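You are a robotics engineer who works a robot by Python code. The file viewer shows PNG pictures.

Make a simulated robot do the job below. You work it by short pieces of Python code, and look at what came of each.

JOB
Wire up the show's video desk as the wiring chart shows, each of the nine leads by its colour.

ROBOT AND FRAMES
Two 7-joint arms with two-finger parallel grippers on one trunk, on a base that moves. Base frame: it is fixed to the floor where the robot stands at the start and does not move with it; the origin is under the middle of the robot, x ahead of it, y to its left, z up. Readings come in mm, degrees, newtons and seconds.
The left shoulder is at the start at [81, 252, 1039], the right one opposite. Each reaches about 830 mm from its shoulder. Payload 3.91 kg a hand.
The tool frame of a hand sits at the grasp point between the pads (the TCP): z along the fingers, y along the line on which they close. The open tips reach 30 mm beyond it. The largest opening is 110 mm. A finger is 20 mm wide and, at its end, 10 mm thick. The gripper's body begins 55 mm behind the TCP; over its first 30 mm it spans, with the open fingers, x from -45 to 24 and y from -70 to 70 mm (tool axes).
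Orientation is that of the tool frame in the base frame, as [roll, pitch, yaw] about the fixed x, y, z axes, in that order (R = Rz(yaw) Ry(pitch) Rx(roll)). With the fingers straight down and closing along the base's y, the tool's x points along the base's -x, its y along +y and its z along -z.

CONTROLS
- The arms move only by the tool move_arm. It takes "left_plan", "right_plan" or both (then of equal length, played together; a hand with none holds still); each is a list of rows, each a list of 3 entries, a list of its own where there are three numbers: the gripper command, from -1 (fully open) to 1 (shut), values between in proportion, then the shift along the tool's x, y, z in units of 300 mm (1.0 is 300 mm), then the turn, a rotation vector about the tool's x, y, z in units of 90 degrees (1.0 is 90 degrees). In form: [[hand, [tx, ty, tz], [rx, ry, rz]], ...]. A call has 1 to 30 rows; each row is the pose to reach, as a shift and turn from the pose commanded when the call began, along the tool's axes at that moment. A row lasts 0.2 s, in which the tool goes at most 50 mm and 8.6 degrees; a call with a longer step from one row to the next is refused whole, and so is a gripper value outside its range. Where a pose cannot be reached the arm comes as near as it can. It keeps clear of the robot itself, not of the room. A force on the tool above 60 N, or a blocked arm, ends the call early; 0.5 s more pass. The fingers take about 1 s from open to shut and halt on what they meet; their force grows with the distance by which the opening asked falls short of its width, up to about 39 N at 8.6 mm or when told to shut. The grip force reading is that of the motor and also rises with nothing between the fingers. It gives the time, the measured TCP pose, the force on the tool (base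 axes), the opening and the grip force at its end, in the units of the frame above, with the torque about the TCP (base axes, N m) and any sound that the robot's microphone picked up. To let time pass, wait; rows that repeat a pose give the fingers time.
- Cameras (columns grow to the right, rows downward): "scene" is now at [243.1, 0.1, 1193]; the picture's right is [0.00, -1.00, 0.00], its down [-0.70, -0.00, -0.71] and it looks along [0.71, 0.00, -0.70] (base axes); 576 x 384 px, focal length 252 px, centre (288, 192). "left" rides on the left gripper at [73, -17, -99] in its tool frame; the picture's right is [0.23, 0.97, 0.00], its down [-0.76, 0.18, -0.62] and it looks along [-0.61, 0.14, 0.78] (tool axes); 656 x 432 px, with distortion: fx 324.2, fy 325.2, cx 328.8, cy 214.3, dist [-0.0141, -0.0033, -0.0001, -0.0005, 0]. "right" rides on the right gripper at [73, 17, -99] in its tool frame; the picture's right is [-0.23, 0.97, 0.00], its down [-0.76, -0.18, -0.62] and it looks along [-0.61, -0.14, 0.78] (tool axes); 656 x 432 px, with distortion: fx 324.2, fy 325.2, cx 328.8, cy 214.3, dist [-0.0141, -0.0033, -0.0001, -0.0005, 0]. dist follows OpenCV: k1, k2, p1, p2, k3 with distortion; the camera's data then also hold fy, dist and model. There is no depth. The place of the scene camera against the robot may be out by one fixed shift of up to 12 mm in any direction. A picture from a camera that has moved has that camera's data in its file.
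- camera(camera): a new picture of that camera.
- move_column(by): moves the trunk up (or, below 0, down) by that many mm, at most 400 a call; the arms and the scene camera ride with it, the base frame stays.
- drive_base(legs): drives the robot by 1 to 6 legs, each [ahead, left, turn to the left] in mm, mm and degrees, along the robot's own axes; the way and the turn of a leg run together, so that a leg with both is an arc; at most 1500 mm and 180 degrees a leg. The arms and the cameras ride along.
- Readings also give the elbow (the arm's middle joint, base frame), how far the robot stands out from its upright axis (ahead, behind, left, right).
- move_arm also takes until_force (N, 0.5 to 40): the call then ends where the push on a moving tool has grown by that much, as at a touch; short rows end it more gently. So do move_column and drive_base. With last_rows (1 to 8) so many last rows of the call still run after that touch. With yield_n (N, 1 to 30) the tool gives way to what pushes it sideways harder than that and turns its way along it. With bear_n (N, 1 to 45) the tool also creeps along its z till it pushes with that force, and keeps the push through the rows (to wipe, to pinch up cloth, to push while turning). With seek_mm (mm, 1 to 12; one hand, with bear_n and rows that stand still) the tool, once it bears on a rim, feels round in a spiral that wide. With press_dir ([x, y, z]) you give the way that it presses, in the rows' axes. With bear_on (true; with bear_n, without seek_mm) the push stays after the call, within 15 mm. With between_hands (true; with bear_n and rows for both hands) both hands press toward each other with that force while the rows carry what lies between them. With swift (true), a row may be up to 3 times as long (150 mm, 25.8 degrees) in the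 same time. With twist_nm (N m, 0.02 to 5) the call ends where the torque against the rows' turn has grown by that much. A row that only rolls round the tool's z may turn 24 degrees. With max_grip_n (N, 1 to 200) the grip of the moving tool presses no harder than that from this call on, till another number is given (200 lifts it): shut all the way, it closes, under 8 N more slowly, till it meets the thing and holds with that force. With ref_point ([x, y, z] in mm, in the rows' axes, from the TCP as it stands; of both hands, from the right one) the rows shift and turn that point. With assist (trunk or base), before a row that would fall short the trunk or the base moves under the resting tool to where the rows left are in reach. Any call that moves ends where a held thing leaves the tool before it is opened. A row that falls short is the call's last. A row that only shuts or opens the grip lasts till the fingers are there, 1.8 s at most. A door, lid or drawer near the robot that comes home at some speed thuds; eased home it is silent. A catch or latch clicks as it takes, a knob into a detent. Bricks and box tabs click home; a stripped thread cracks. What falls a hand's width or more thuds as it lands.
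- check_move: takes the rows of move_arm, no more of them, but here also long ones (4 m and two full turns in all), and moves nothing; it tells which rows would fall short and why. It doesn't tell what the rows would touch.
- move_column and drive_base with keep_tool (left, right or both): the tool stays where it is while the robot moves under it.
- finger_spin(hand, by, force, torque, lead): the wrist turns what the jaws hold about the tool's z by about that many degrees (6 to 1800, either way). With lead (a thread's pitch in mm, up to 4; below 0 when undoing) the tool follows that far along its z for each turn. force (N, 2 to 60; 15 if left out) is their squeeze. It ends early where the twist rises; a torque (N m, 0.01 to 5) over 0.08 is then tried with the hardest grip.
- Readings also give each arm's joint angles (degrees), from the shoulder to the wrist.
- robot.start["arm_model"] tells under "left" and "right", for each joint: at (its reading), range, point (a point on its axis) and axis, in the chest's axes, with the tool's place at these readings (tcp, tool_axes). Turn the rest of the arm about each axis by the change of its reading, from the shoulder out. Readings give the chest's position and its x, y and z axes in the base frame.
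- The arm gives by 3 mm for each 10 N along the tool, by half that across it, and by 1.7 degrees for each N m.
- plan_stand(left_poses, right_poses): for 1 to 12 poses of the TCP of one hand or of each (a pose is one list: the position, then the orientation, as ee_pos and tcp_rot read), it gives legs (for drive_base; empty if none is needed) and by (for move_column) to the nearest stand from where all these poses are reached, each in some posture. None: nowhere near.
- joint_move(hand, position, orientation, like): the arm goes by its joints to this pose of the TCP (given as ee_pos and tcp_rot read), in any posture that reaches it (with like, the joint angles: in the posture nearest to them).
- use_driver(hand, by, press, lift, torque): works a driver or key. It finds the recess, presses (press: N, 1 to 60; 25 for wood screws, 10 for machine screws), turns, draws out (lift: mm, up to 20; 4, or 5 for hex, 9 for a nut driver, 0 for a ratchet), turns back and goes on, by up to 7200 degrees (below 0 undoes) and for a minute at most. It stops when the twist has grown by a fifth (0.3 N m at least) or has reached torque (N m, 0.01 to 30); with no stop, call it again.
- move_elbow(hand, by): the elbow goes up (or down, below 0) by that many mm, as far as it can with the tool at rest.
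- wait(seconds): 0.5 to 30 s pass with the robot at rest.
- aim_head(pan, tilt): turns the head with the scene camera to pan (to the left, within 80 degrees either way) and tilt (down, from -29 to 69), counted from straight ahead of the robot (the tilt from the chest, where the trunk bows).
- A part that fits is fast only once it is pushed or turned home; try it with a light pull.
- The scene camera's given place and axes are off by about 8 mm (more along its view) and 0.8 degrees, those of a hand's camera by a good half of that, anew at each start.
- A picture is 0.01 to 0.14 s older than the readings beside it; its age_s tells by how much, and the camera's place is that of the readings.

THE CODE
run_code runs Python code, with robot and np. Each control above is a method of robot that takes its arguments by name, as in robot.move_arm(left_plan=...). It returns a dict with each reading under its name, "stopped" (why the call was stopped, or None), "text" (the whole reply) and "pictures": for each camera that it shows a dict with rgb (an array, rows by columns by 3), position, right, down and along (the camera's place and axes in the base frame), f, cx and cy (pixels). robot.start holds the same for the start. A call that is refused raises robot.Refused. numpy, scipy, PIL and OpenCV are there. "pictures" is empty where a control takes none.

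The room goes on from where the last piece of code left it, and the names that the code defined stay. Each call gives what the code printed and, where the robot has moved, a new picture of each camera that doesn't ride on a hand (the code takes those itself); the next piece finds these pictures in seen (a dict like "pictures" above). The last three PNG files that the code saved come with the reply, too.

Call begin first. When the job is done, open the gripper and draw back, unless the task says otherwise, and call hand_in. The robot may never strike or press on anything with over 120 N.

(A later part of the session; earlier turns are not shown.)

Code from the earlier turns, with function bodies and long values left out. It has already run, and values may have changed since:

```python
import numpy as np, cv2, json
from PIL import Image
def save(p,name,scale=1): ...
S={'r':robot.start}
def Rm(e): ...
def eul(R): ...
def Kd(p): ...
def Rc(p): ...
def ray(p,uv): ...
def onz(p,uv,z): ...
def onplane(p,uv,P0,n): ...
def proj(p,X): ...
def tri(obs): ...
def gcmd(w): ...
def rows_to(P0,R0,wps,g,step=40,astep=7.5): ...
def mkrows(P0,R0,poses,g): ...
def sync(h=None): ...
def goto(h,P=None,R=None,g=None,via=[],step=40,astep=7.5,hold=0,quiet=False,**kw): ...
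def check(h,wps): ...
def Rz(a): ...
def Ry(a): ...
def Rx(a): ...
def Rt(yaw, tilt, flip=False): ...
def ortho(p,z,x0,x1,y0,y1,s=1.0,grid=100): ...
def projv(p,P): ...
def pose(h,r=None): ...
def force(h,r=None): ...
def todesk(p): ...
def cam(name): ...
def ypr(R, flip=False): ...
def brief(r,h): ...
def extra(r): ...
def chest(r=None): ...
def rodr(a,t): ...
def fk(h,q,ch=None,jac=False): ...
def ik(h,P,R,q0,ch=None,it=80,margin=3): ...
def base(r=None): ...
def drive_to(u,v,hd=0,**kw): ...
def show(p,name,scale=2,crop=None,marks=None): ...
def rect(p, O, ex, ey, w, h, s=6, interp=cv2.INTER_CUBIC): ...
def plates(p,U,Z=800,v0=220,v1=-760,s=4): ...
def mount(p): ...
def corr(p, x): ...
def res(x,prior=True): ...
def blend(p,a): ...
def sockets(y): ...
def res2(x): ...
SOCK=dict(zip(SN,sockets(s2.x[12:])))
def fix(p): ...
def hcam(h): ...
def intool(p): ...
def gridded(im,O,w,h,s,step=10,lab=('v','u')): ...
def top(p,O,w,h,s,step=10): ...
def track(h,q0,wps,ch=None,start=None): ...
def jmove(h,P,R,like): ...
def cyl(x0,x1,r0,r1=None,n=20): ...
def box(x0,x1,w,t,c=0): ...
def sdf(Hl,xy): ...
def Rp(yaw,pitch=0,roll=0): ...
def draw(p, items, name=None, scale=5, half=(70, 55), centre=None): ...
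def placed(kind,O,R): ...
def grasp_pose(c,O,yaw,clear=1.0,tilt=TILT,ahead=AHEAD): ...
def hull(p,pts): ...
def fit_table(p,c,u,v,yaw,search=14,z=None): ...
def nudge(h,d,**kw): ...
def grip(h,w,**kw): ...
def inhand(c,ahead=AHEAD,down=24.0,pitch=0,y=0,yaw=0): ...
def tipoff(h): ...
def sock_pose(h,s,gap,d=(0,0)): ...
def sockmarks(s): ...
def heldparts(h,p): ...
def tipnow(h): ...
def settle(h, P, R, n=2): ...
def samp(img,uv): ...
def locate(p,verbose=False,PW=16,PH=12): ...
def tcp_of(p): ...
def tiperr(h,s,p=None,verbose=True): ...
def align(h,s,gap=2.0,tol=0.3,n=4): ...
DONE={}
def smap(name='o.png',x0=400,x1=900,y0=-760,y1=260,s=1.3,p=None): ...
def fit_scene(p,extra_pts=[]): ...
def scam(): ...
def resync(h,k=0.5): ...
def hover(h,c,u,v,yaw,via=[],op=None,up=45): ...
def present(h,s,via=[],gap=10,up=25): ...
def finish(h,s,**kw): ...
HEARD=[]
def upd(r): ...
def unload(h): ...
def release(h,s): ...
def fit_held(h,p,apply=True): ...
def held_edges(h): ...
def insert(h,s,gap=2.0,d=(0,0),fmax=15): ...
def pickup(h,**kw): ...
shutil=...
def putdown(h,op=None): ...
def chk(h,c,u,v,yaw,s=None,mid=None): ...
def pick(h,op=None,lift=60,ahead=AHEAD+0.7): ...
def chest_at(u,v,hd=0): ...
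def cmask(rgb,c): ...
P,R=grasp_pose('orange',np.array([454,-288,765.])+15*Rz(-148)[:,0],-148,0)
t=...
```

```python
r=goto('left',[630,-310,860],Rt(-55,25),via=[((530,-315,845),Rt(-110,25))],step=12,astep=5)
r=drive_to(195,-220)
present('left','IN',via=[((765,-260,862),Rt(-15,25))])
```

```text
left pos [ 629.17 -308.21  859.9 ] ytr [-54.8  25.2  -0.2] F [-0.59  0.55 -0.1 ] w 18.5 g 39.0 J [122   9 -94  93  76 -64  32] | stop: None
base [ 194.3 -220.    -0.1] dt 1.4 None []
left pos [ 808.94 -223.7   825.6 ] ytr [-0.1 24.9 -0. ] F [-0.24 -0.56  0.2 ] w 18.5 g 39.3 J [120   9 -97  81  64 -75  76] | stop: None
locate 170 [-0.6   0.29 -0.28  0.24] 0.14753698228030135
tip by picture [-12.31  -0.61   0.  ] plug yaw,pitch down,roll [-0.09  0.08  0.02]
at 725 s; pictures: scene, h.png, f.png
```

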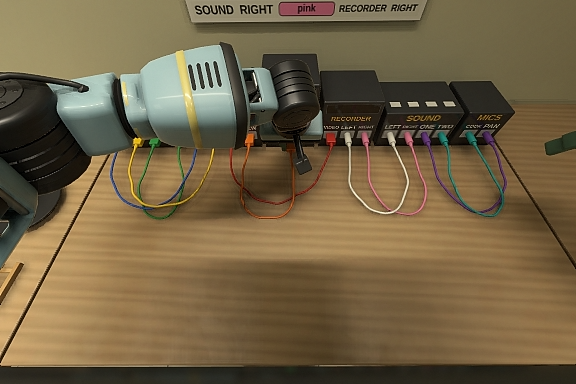

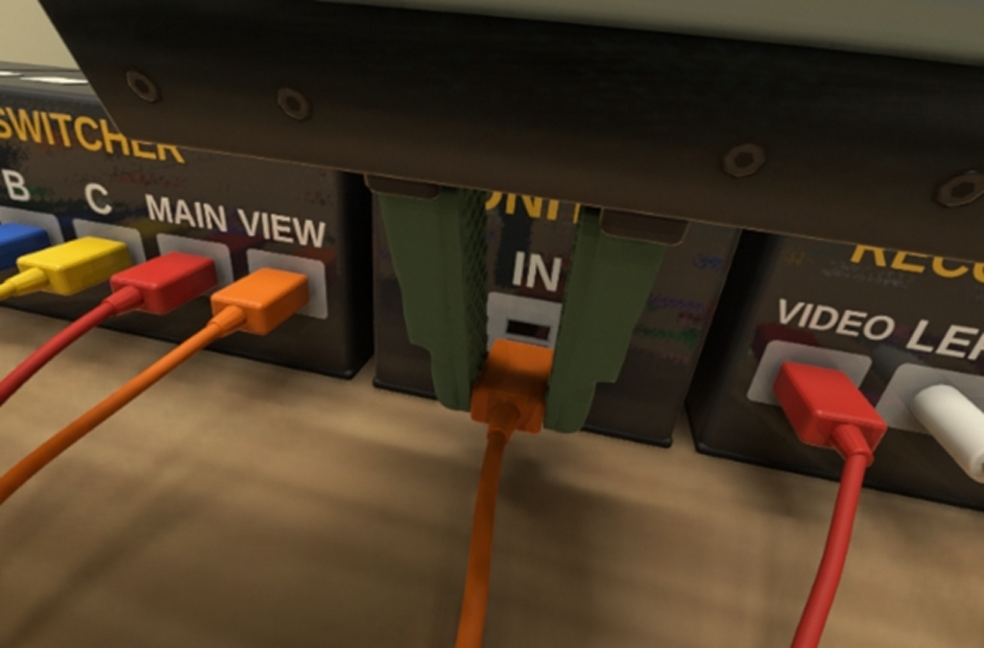

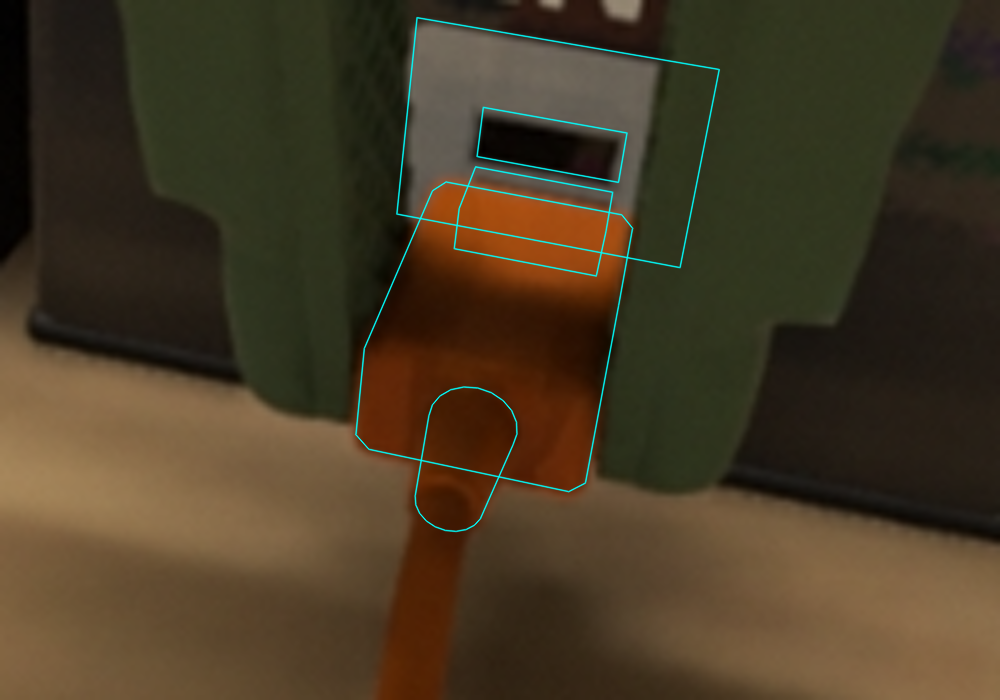

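```python
if finish('left','IN',d=(0.4,-0.3)):
    r=goto('left',[660,120,940],Rt(0,25),via=[((730,-200,910),Rt(0,25))]); ps=smap()
```

```text
err [-12.3   -1.01   0.32]
  err [-1.05  0.23  0.36]
  err [-2.07  0.14  0.14]
first push [ 2.95  0.52 -0.3 ] [-6.78  1.3   0.3 ] None
   >> 732.6 heard: snap
!! short 9.957710432711895 ['heard: snap', "stopped in row 15 (left hand): the force on the tool changed by as much as was asked; the commanded pose now lies on the row's line, as far along as the tool got"]
second push [ 9.26  0.14 -0.3 ] [-4.28  0.6   0.1 ] stopped
seated
unloaded [-2.15  0.92  0.4 ]
left pos [ 791.84 -222.53  868.9 ] ytr [ 0.1 25.  -0.3] F [-0.5   0.94  0.6 ] w 59.8 g 0.2 J [125  11 -95  87  68 -79  79] | stop: None
left pos [661.96 118.7  938.7 ] ytr [-0.3 25.1  0.1] F [-0.48 -0.3   0.  ] w 59.8 g 0.1 J [126  77 -84 130  77 -82  54] | stop: None
at 740 s; pictures: scene, h.png, f.png, o.png
```

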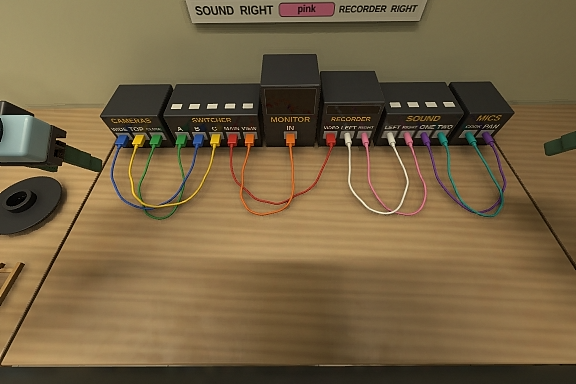

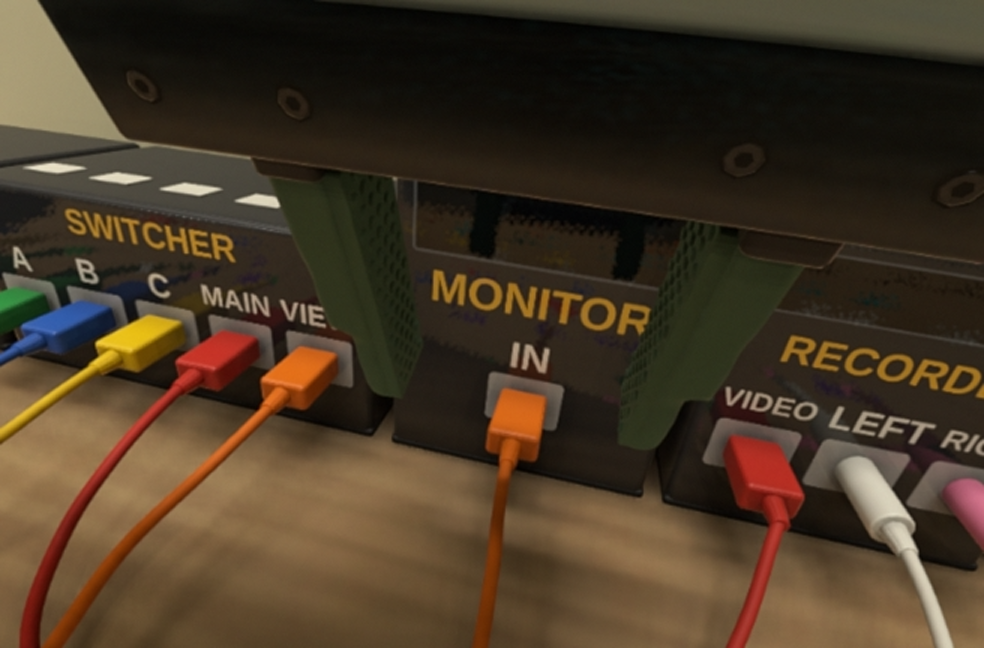

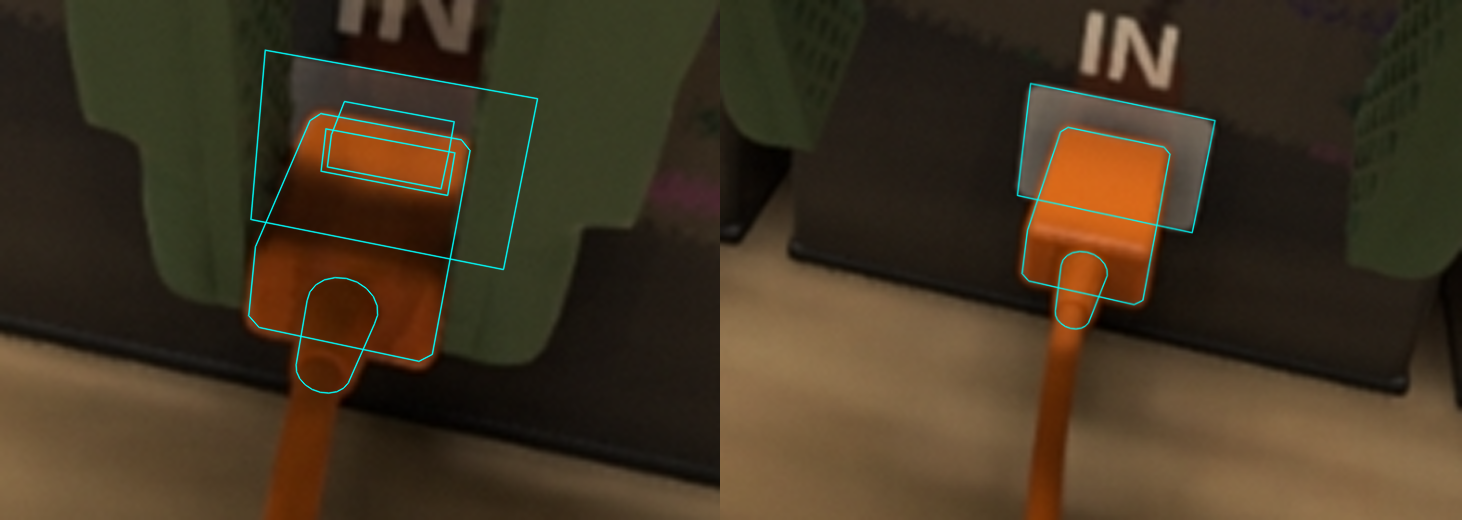

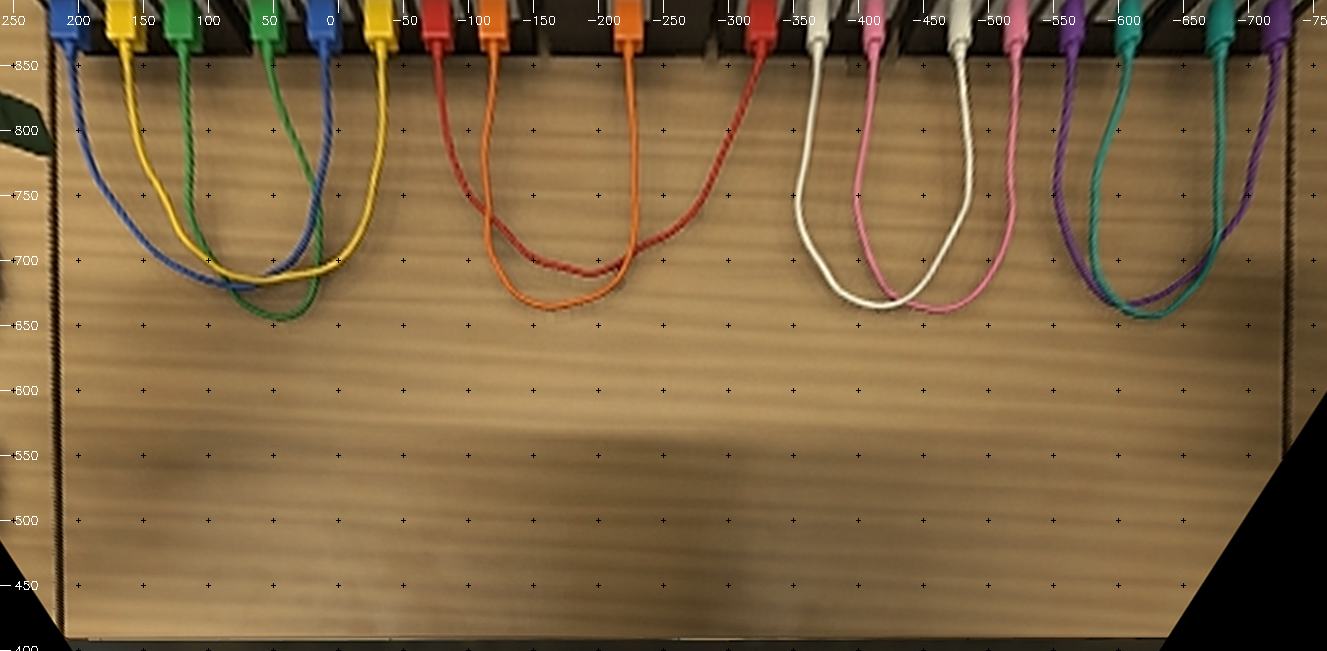

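```python
strips=[]
def check_view(h,v):
    goto(h,[790,v,880],Rt(0,5),g=-1.0,hold=2,quiet=True); p=locate(hcam(h))
    s=4.0; O=np.array([840,v+(-10 if h=='left' else 19),805.5]); w,hh=170,70
    im=np.ascontiguousarray(rect(p,O,(0,-1,0),(-1,0,0),w,hh,s))
    for k,X in SOCK.items():
        c=int((O[1]+w/2-X[1])*s)
        if 0<c<w*s:
            for du in (0,-30): r_=int((O[0]+hh/2-X[0]-du)*s); cv2.line(im,(c-50,r_),(c+50,r_),(0,255,255),1)
            cv2.putText(im,k,(c-25,16),0,0.55,(255,255,255),2)
    strips.append(im)
for v in (140,20,-80,-200): check_view('left',v)
r=goto('left',[640,140,960],Rt(0,25),via=[((700,-150,930),Rt(0,20))])
for v in (-680,-570,-490,-375): check_view('right',v)
r=goto('right',[640,-600,960],Rt(0,25),via=[((700,-420,930),Rt(0,20))])
Image.fromarray(np.vstack([np.hstack(strips[i:i+2]) for i in range(0,8,2)])).save('f.png')
upd(robot.aim_head(pan=0,tilt=25)); p=scam(); show(p,'s.png',3,crop=(90,0,530,384))
print(DONE); print(HEARD)
```

```text
left pos [639.53 142.91 961.2 ] ytr [-0.5 25.3  0.1] F [ 0.81  0.84 -0.3 ] w 109.9 g 0.0 J [125  82 -77 132  81 -85  49] | stop: None
right pos [ 639.96 -602.48  959.9 ] ytr [ 0.1 24.9 -0.1] F [ 0.71 -0.48 -0.4 ] w 110.0 g 0.0 J [124  84 -76 130  82 -84  46] | stop: None
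{'PAN': 'purple', 'ONE': 'purple', 'CLOSE': 'green', 'A': 'green', 'SR': 'pink', 'RR': 'pink', 'MAIN': 'red', 'VIDEO': 'red', 'WIDE': 'blue', 'B': 'blue', 'RL': 'white', 'SL': 'white', 'TOP': 'yellow', 'C': 'yellow', 'COOK': 'teal', 'TWO': 'teal', 'VIEW': 'orange', 'IN': 'orange'}
[(178.0, 'heard: snap'), (212.4, 'heard: snap'), (251.1, 'heard: snap'), (286.9, 'heard: snap'), (319.5, 'heard: snap'), (349.6, 'heard: snap'), (402.8, 'heard: snap'), (435.6, 'heard: snap'), (473.2, 'heard: snap'), (511.7, 'heard: snap'), (545.8, 'heard: snap'), (576.3, 'heard: snap'), (615.8, 'heard: snap'), (654.0, 'heard: snap'), (693.1, 'heard: snap'), (732.6, 'heard: snap')]
at 756 s; pictures: scene, f.png, s.png
```

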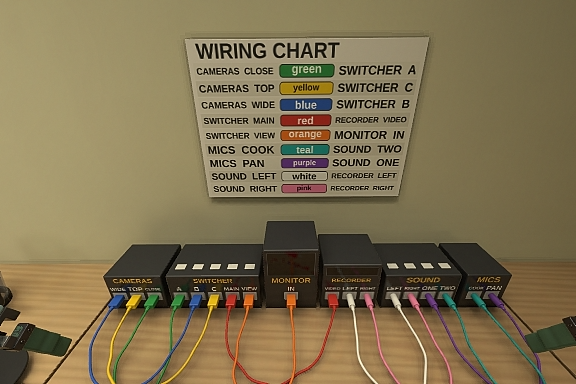

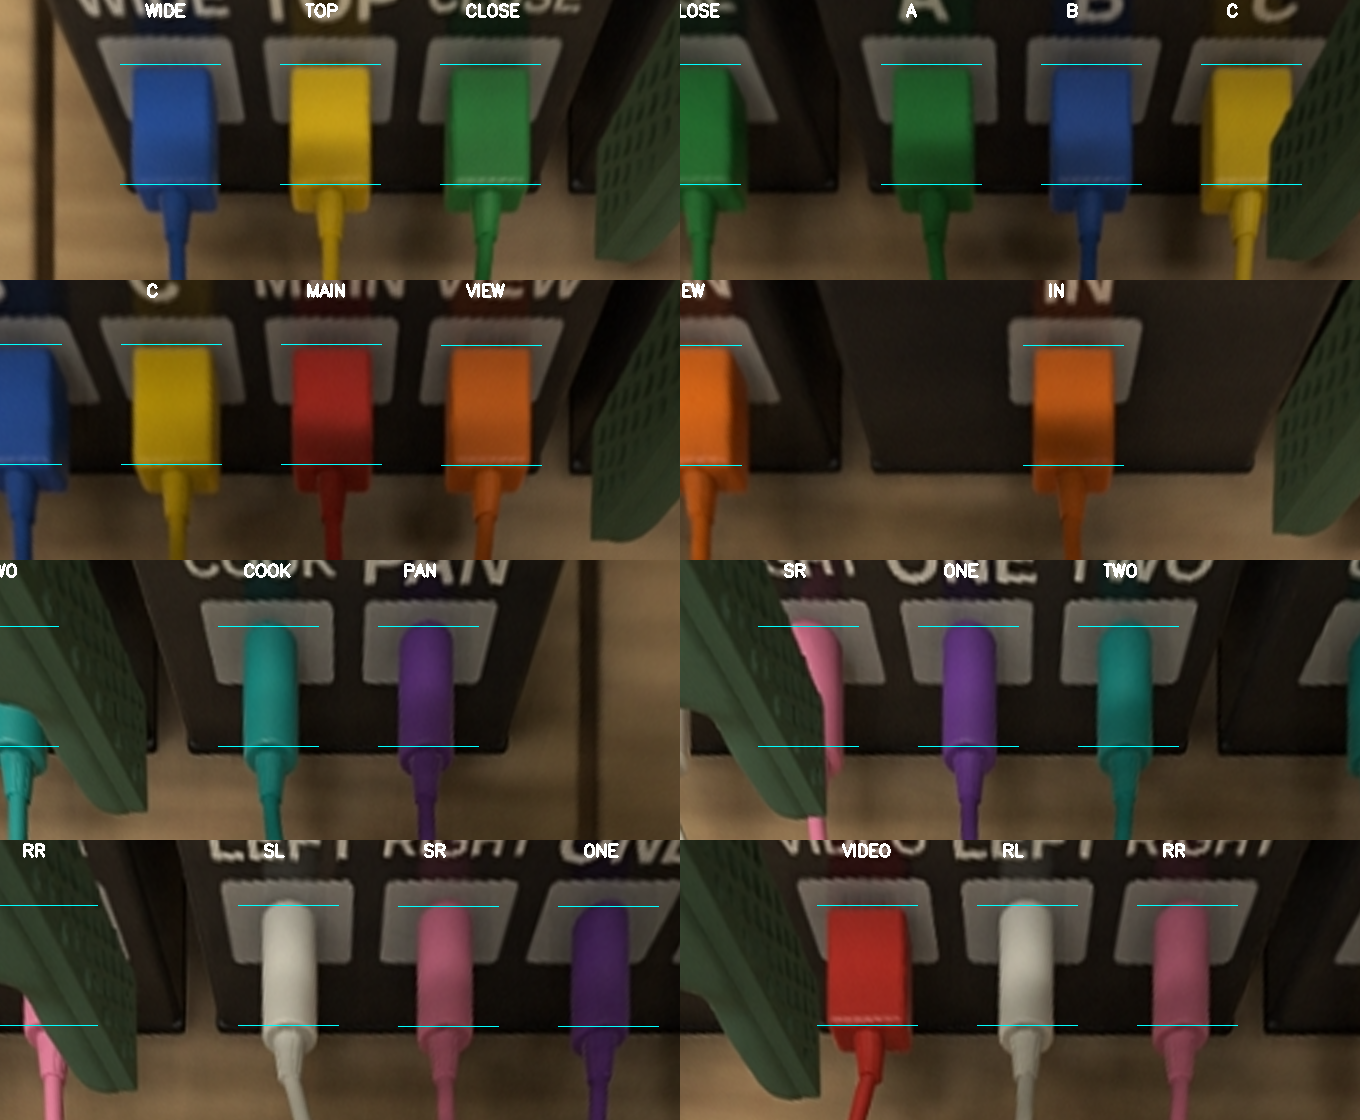

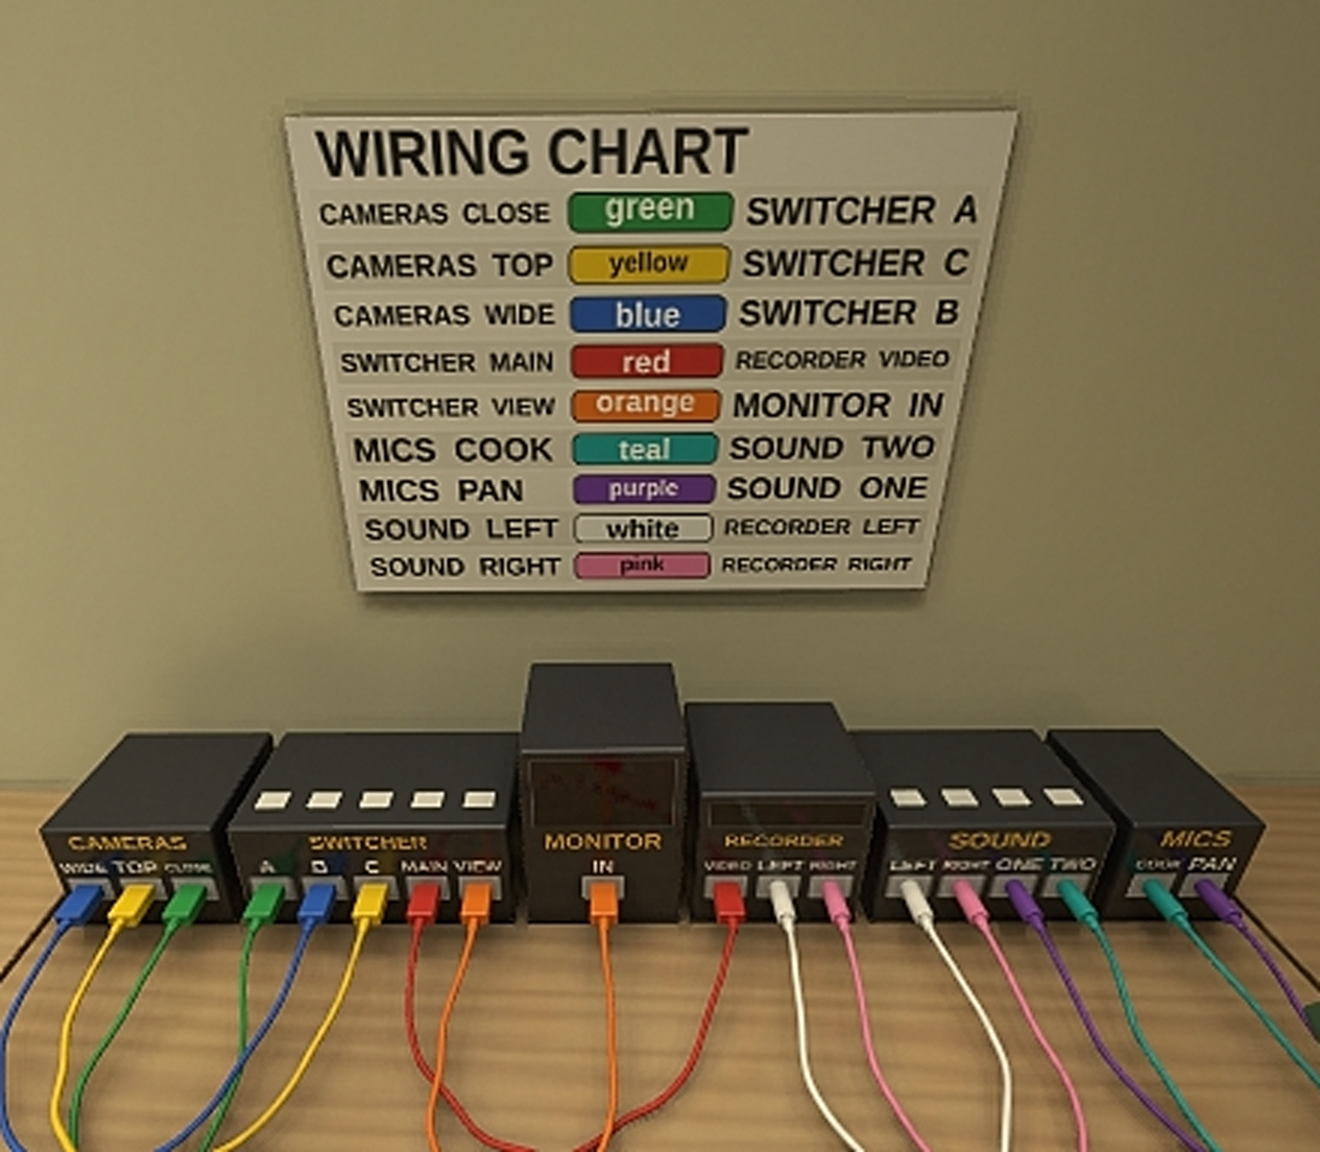

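```python
r=drive_to(20,-180)
upd(robot.aim_head(pan=0,tilt=38)); r=upd(robot.wait(seconds=3)); brief(r,'left'); brief(r,'right')
p=scam(); show(p,'s.png',2.3);
```

```text
base [  22.26 -182.72    0.3 ] dt 1.9 None []
left pos [466.98 184.11 960.4 ] ytr [-0.2 25.3  0.2] F [-0.22  0.36  0.9 ] w 109.9 g 0.0 J [125  82 -77 132  82 -85  50] | stop: None
right pos [ 471.3  -561.38  959.9 ] ytr [ 0.2 24.9 -0.1] F [-0.39  0.5   0.9 ] w 110.0 g 0.1 J [124  84 -76 130  82 -84  46] | stop: None
at 762 s; pictures: scene, s.png
```

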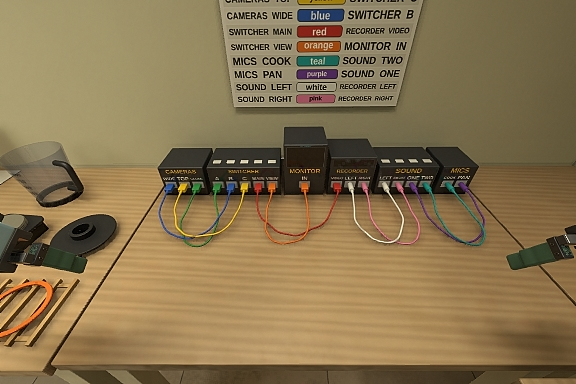

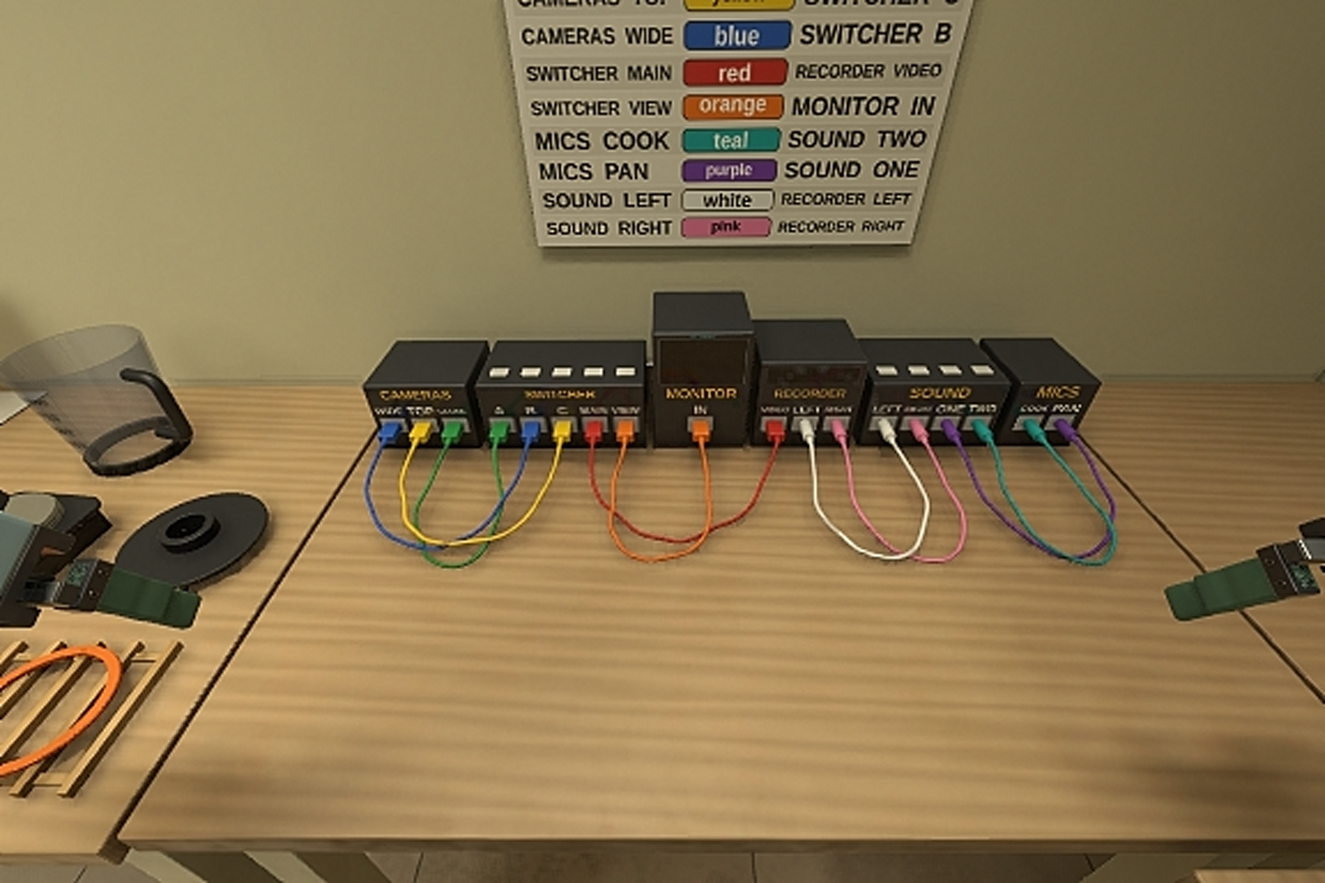

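Request:
hand_in()

```text
Handed in.
```

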